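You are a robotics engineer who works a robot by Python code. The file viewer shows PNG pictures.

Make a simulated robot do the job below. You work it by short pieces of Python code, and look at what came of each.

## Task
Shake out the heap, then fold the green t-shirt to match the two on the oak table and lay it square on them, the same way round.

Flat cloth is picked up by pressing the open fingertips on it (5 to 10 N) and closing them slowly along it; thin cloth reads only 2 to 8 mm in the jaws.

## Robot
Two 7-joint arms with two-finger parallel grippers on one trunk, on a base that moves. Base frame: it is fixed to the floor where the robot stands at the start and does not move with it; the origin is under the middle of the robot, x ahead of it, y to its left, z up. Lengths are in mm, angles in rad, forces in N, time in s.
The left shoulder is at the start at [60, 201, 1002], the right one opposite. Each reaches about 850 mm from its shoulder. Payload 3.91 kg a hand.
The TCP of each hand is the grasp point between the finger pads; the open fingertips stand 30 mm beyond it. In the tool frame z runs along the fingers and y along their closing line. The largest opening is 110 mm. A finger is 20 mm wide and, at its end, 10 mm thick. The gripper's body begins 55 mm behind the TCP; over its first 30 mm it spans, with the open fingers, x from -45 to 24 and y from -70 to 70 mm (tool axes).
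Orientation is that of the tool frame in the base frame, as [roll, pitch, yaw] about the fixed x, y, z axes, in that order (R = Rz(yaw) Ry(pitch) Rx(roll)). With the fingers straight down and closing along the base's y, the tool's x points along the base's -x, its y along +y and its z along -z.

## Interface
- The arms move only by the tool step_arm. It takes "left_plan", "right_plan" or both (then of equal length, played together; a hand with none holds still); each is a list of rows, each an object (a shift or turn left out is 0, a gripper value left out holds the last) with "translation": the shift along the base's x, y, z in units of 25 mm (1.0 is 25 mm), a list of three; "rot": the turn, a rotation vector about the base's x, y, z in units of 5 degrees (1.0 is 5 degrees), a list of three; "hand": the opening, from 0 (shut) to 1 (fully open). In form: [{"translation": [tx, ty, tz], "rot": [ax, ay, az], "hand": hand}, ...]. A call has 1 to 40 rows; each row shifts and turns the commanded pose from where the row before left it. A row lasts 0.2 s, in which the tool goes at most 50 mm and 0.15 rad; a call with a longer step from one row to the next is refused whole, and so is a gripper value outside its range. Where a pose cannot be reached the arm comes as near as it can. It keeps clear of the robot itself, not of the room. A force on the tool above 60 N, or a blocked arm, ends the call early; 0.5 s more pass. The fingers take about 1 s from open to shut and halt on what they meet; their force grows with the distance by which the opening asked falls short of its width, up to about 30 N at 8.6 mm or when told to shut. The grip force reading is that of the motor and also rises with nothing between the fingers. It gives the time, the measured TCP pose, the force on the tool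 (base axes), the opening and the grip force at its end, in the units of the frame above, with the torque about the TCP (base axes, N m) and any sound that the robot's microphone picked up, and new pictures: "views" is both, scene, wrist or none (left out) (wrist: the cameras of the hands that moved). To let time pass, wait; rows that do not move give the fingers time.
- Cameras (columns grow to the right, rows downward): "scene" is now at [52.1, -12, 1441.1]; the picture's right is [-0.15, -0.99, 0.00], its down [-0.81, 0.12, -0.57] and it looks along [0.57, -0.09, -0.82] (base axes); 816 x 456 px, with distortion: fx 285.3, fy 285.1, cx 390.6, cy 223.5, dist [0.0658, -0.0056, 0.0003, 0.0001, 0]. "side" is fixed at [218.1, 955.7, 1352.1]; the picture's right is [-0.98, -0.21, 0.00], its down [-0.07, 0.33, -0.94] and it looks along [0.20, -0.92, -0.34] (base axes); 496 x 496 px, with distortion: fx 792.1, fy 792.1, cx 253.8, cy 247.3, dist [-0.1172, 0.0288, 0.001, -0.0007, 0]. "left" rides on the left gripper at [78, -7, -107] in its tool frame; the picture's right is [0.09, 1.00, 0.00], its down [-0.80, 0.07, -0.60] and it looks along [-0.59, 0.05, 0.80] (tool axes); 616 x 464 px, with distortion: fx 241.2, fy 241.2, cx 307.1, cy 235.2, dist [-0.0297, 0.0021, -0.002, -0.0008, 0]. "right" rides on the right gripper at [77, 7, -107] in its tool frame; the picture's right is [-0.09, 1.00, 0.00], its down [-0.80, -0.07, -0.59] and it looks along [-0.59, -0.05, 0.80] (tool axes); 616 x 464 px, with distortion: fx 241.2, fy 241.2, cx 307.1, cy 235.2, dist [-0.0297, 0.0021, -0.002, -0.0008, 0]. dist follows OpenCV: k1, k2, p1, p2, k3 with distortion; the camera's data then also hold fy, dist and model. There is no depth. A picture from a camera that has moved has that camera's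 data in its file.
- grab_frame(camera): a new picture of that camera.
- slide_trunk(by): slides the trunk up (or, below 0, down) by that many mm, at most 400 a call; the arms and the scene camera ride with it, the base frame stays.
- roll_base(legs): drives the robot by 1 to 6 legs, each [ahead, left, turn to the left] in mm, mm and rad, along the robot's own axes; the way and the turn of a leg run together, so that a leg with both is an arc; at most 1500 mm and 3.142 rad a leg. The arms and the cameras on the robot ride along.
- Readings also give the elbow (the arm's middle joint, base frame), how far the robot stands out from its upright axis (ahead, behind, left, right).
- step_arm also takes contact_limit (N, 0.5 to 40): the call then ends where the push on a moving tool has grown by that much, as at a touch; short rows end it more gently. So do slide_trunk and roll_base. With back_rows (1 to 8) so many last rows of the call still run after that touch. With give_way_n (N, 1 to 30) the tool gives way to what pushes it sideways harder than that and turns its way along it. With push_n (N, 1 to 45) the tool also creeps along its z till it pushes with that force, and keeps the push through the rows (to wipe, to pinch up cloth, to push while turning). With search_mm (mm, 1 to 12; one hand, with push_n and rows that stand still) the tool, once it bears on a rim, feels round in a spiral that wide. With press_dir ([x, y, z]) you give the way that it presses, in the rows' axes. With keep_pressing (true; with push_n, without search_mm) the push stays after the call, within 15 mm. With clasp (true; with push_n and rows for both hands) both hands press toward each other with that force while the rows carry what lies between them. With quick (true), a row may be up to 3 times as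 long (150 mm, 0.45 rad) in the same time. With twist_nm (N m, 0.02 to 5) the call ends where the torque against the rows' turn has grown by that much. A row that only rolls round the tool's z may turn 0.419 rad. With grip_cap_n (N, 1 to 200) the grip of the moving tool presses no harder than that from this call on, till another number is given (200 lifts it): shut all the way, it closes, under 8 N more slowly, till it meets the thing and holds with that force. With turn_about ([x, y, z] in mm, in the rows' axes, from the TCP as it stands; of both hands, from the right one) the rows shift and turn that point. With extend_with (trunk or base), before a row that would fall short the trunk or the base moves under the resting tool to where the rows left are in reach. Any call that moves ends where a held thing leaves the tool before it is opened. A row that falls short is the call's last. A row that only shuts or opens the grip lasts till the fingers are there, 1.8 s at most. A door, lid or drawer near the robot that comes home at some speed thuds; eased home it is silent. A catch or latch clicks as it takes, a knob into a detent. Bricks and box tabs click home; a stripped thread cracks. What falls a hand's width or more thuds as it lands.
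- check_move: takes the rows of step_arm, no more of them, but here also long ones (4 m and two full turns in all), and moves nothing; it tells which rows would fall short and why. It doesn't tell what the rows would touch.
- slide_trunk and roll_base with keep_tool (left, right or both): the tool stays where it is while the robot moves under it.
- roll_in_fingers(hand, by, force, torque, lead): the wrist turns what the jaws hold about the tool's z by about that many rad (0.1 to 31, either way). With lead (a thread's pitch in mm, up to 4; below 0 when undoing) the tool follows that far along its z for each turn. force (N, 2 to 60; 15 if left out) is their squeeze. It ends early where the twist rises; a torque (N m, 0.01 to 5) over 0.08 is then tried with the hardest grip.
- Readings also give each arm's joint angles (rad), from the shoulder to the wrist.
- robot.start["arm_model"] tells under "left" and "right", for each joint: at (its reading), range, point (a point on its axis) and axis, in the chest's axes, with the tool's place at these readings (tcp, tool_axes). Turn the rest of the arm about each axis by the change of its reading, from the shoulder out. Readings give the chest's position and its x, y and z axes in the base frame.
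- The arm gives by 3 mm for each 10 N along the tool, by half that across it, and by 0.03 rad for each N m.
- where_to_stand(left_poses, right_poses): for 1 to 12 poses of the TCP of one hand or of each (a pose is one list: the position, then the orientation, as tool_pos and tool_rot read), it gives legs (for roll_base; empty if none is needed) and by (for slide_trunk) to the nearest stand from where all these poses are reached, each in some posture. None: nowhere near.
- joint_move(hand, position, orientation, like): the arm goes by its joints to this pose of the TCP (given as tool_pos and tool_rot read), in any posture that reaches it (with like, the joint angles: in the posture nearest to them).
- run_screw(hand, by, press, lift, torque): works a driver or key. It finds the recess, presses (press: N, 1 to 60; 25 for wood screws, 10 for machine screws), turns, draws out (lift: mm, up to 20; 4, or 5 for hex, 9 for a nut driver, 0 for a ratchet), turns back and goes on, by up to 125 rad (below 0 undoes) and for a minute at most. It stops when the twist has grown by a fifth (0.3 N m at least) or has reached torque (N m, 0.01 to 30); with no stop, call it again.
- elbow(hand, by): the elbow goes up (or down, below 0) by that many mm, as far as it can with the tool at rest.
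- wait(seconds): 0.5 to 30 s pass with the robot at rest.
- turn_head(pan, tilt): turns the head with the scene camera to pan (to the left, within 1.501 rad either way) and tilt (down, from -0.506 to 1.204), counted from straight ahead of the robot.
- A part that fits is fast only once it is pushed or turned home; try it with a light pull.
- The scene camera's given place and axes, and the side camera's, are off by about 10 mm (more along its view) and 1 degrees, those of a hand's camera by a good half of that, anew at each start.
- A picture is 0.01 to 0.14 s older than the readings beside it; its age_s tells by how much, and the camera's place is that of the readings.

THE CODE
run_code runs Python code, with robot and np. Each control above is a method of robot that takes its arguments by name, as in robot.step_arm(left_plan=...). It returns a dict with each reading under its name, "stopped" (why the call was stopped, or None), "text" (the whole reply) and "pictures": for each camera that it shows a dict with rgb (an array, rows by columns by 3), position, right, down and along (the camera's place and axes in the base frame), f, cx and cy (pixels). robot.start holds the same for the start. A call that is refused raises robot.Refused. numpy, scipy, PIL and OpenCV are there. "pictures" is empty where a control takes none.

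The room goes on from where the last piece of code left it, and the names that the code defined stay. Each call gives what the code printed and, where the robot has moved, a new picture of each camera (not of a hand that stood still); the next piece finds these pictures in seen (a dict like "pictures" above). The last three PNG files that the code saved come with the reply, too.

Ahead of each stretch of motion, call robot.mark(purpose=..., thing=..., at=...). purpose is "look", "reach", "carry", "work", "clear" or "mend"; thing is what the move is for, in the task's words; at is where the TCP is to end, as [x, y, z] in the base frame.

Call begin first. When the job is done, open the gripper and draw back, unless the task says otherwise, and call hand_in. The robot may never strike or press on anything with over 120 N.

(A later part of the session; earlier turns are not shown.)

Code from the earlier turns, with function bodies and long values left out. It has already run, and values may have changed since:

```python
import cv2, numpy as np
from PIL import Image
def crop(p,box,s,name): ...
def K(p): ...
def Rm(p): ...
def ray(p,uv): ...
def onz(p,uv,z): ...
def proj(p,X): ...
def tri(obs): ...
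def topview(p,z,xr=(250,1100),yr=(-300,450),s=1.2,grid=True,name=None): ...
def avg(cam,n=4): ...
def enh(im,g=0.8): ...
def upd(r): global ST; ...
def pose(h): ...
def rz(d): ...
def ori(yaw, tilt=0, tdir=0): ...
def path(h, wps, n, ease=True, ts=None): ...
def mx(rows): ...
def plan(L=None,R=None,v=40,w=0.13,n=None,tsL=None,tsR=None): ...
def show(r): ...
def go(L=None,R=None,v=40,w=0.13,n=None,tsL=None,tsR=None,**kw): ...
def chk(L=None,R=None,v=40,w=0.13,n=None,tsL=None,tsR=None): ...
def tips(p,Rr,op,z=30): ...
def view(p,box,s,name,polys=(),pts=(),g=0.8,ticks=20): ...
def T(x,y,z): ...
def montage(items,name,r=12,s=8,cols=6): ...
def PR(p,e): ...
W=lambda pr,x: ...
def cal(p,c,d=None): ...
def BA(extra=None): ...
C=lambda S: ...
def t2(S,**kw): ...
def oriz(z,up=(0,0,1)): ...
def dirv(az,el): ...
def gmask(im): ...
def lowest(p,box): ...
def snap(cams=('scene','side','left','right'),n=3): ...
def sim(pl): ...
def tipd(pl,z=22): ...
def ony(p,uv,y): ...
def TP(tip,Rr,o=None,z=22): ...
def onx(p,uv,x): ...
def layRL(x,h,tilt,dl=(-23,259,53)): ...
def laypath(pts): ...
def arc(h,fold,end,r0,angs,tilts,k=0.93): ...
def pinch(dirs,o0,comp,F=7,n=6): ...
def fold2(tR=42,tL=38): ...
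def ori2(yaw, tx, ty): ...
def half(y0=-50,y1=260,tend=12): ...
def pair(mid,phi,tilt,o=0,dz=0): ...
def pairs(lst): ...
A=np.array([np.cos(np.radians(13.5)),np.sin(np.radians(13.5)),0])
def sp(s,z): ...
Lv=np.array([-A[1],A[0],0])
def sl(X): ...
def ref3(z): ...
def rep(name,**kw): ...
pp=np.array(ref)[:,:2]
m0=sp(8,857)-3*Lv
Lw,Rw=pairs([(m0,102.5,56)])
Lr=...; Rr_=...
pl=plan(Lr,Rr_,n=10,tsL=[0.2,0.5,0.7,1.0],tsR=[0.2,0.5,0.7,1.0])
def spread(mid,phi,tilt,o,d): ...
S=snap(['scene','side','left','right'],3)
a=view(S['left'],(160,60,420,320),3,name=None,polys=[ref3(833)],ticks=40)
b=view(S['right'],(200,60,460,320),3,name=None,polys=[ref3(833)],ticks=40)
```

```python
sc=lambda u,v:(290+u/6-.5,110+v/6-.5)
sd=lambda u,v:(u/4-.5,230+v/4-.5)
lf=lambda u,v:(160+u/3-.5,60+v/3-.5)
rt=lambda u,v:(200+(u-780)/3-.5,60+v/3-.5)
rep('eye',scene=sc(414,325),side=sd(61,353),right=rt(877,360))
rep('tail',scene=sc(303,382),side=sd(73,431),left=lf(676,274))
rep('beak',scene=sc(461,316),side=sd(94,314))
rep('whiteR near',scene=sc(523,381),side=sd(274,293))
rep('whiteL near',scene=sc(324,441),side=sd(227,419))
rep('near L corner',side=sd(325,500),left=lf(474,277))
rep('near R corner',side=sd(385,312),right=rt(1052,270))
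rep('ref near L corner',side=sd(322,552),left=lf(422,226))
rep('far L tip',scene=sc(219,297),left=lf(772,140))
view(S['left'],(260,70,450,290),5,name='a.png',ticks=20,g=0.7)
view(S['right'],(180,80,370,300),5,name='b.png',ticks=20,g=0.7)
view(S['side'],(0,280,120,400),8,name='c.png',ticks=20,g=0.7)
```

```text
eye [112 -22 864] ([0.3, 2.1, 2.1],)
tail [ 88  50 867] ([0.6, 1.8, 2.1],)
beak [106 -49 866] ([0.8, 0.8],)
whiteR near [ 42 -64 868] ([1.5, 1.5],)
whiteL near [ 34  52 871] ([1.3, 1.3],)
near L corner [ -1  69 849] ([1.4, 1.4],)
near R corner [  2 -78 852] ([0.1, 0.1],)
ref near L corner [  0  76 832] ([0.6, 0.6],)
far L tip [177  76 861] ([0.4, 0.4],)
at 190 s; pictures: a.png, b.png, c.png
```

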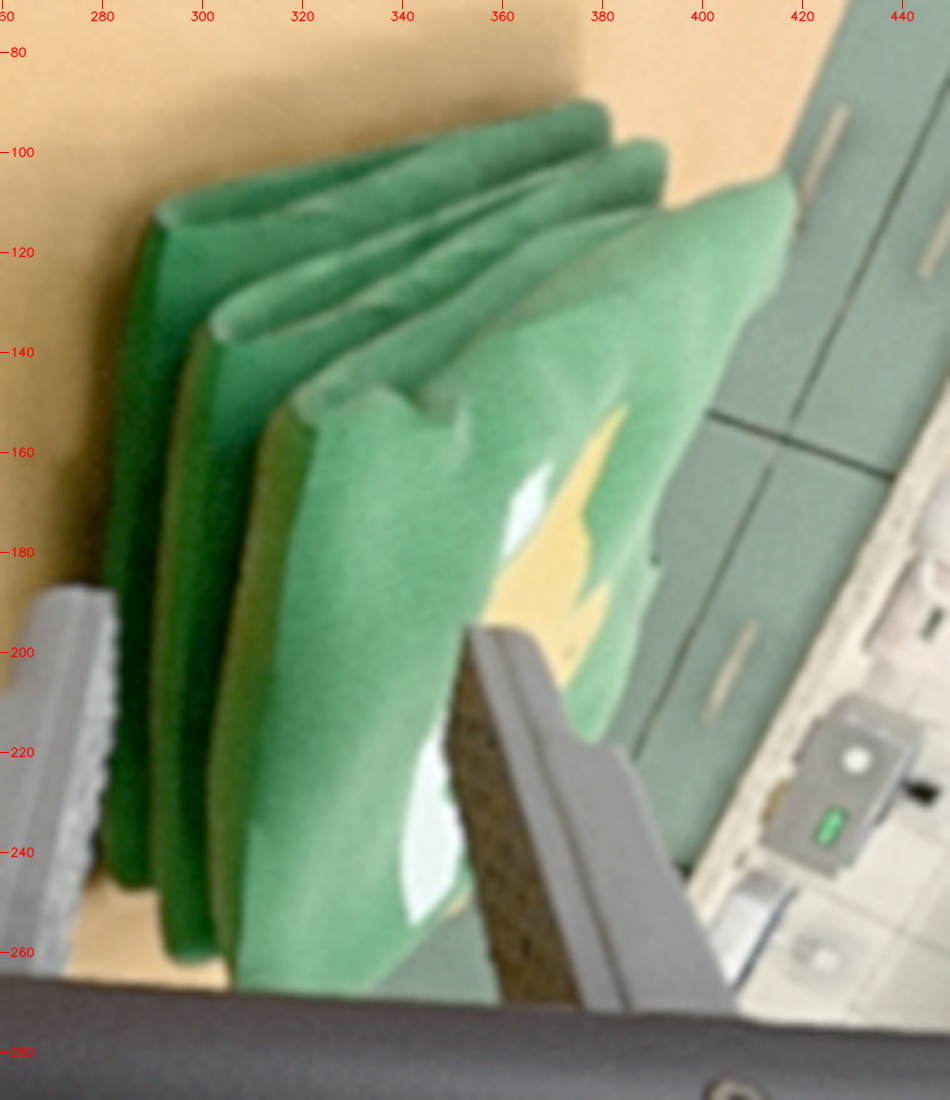

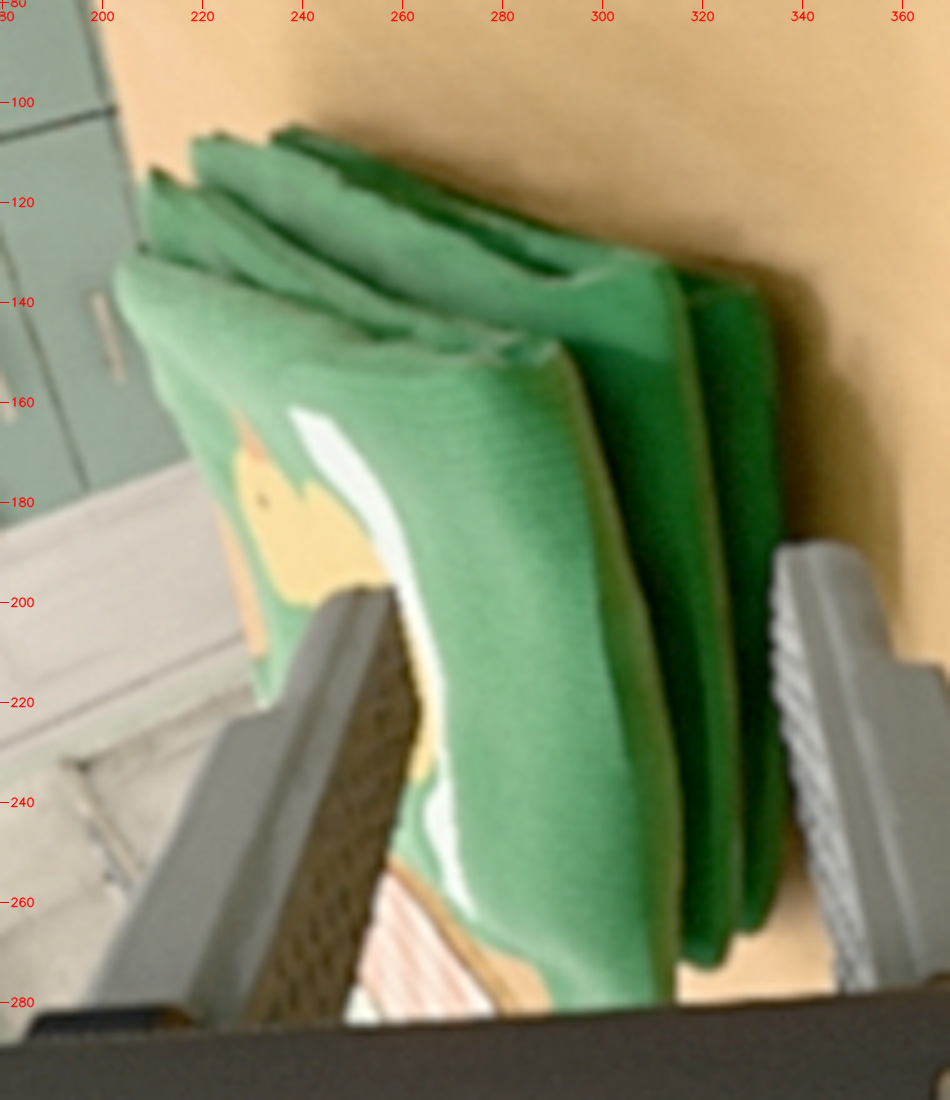

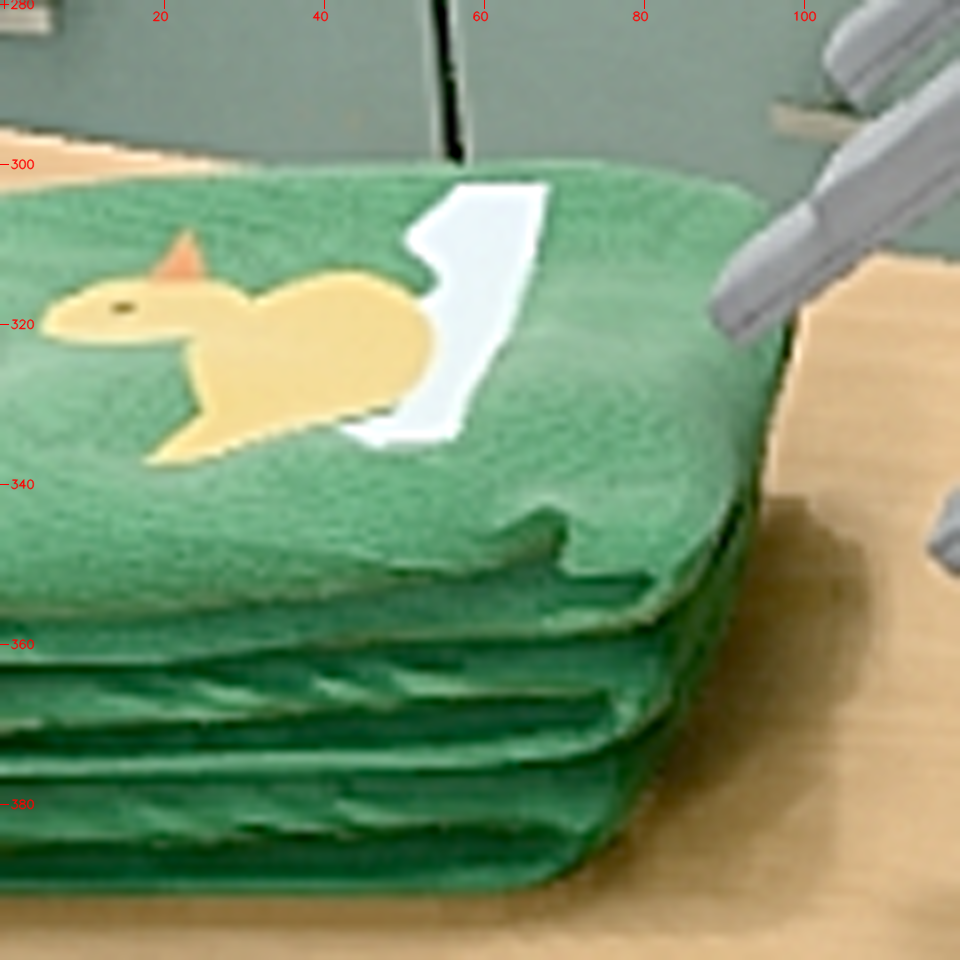

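```python
e1=spread(m0-80*A+[0,0,55],101,43,80,22)
e2=spread(m0-120*A+[0,0,115],95,25,110,115)
r=chk([e1[0],e2[0]],[e1[1],e2[1]],v=28,w=0.09)
if 'every row is in reach' in r['text']:
    robot.mark(purpose='clear',thing='green t-shirt',at=[float(x) for x in e2[0][0]])
    r=go([e1[0],e2[0]],[e1[1],e2[1]],v=28,w=0.09)
S=snap(['scene','side','left','right'],3)
view(S['scene'],(290,110,430,250),6,name='c.png',polys=[ref3(856)])
view(S['side'],(0,230,220,420),4,name='b.png',polys=[ref3(833)])
ims=[]
for c in ('scene','left','right'):
    im=topview(S[c],858,(620,930),(-140,160),2,grid=False)
    cv2.polylines(im,[np.c_[(160-pp[:,1])*2,(930-pp[:,0])*2].astype(np.int32)],True,(255,0,0),1,cv2.LINE_AA); ims.append(im)
Image.fromarray(np.hstack(ims)).save('a.png')
```

```text
10 rows: every row is in reach
t 192.4 stopped None
left [544.2, 123.0, 999.0] [2.702, 0.079, 1.616] F [-0.4, -0.1, 0.6] open 109.5 grip 0.1 q [-0.775, 0.759, -0.775, 1.794, 0.365, 0.375, -1.644] elb [226.0, 133.0, 1398.0]
right [573.4, -216.9, 999.0] [-2.707, 0.077, -1.447] F [-0.1, 0.2, -0.3] open 110.0 grip 0.0 q [0.12, 0.588, 0.126, 1.677, -0.55, 0.501, -1.349] elb [246.0, -319.0, 1369.0]
at 192 s; pictures: scene, right, left, side, c.png, b.png, a.png
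```

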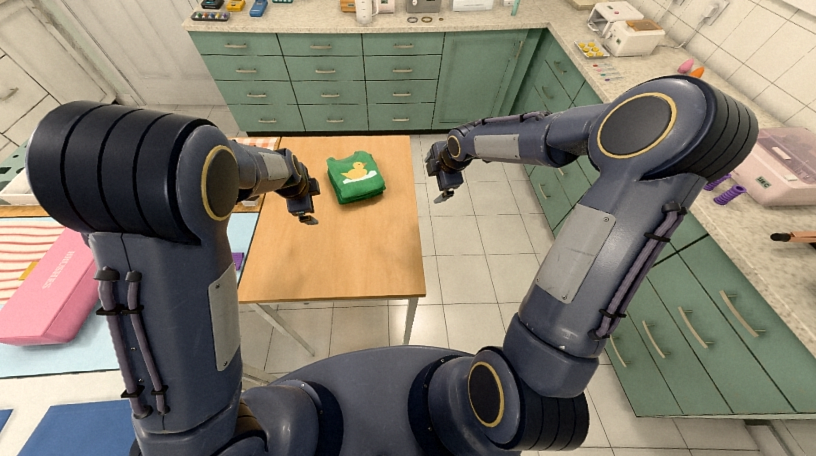

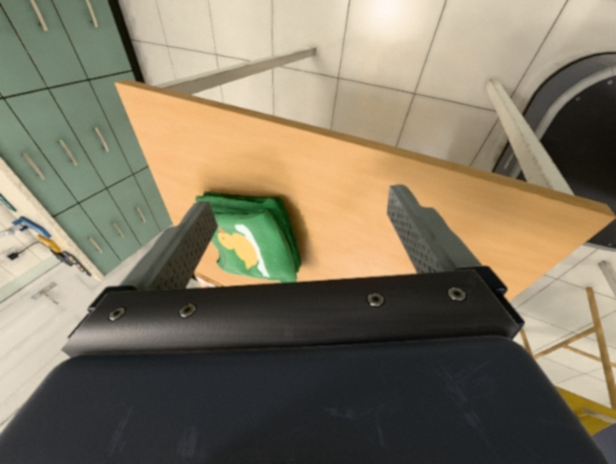

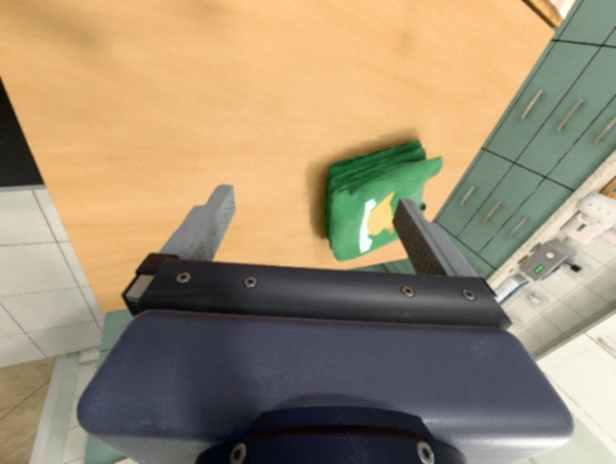

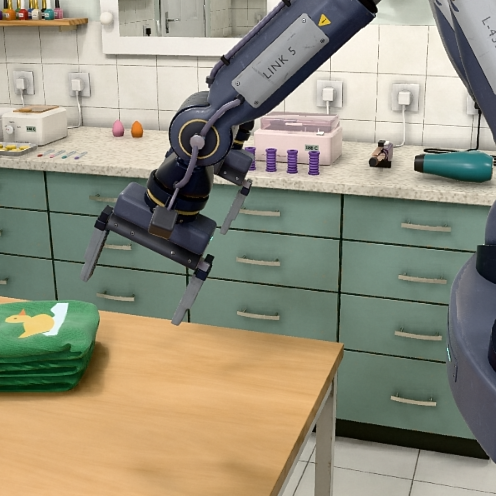

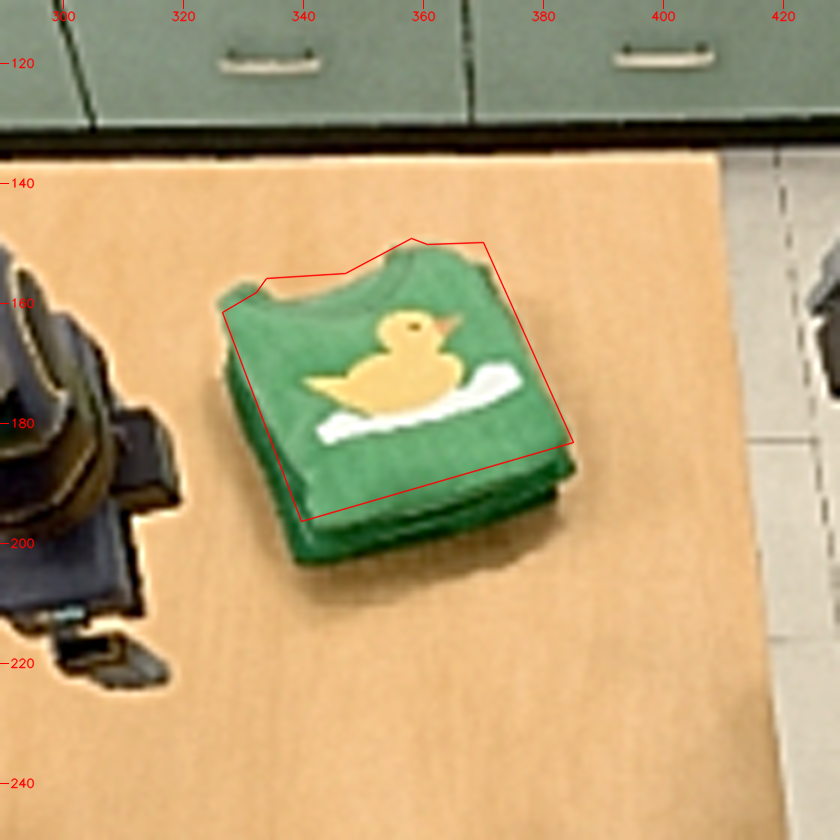

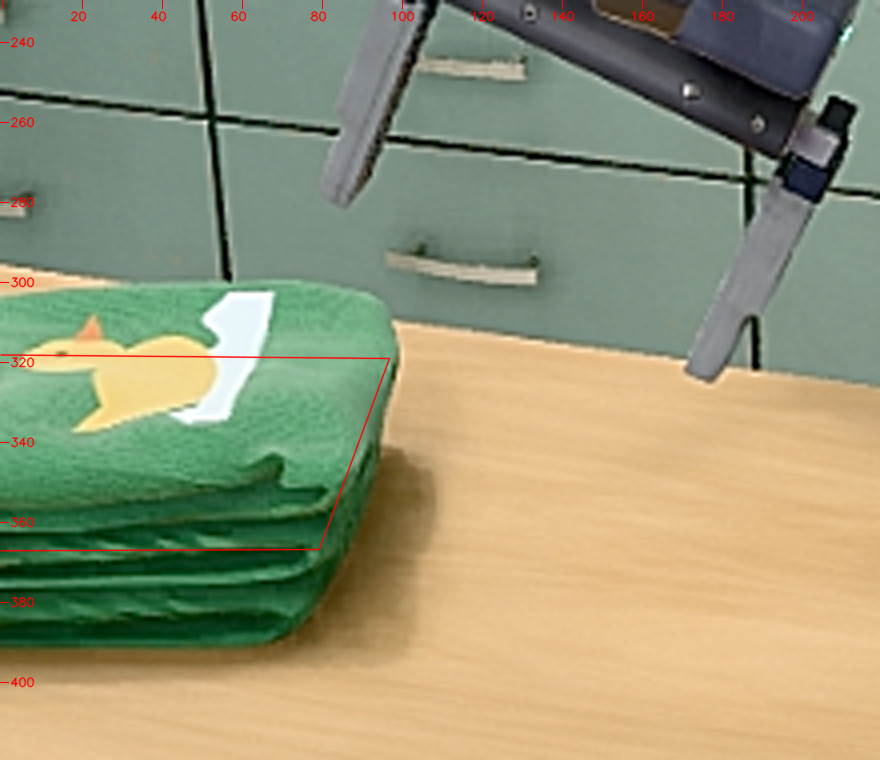

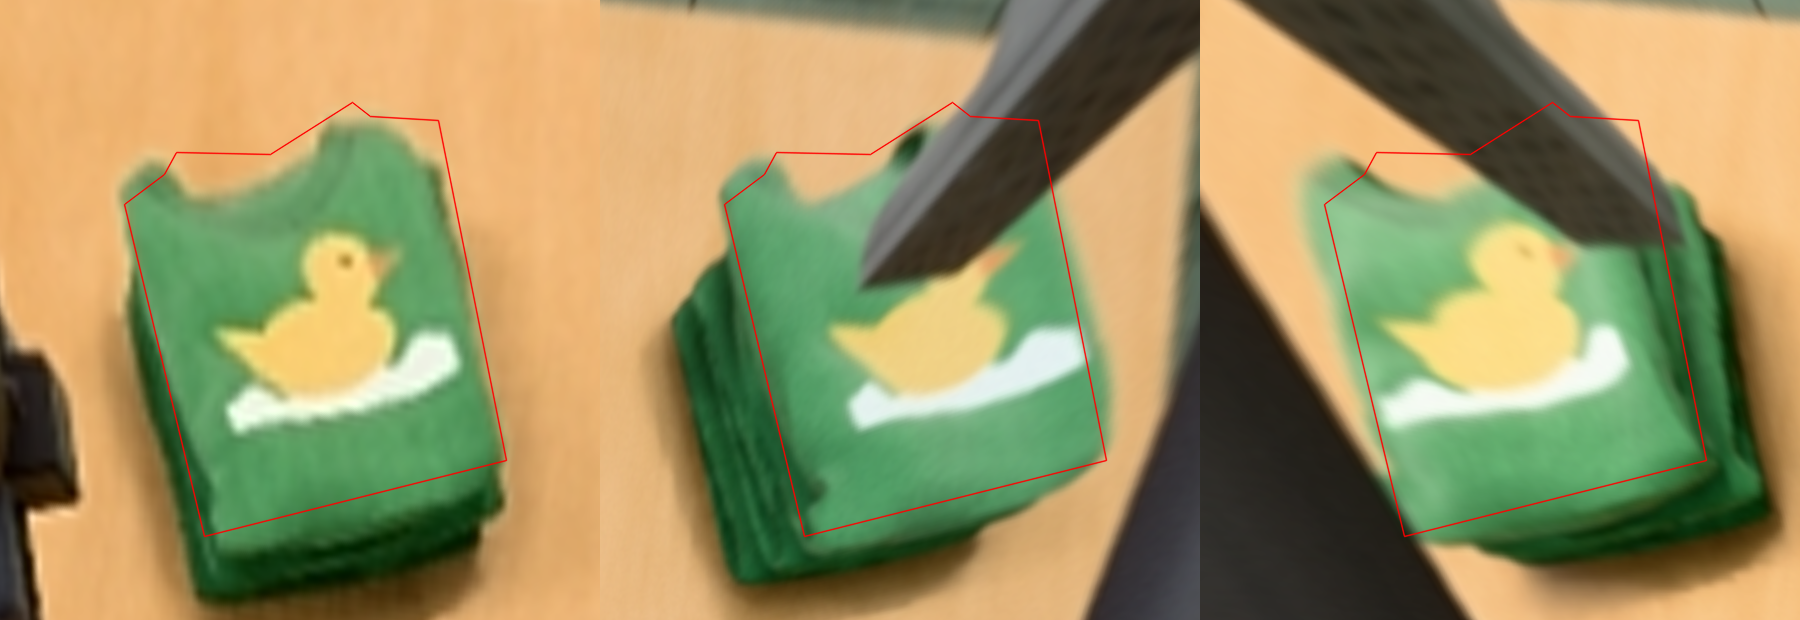

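Request:
hand_in()

```text
Handed in.
```

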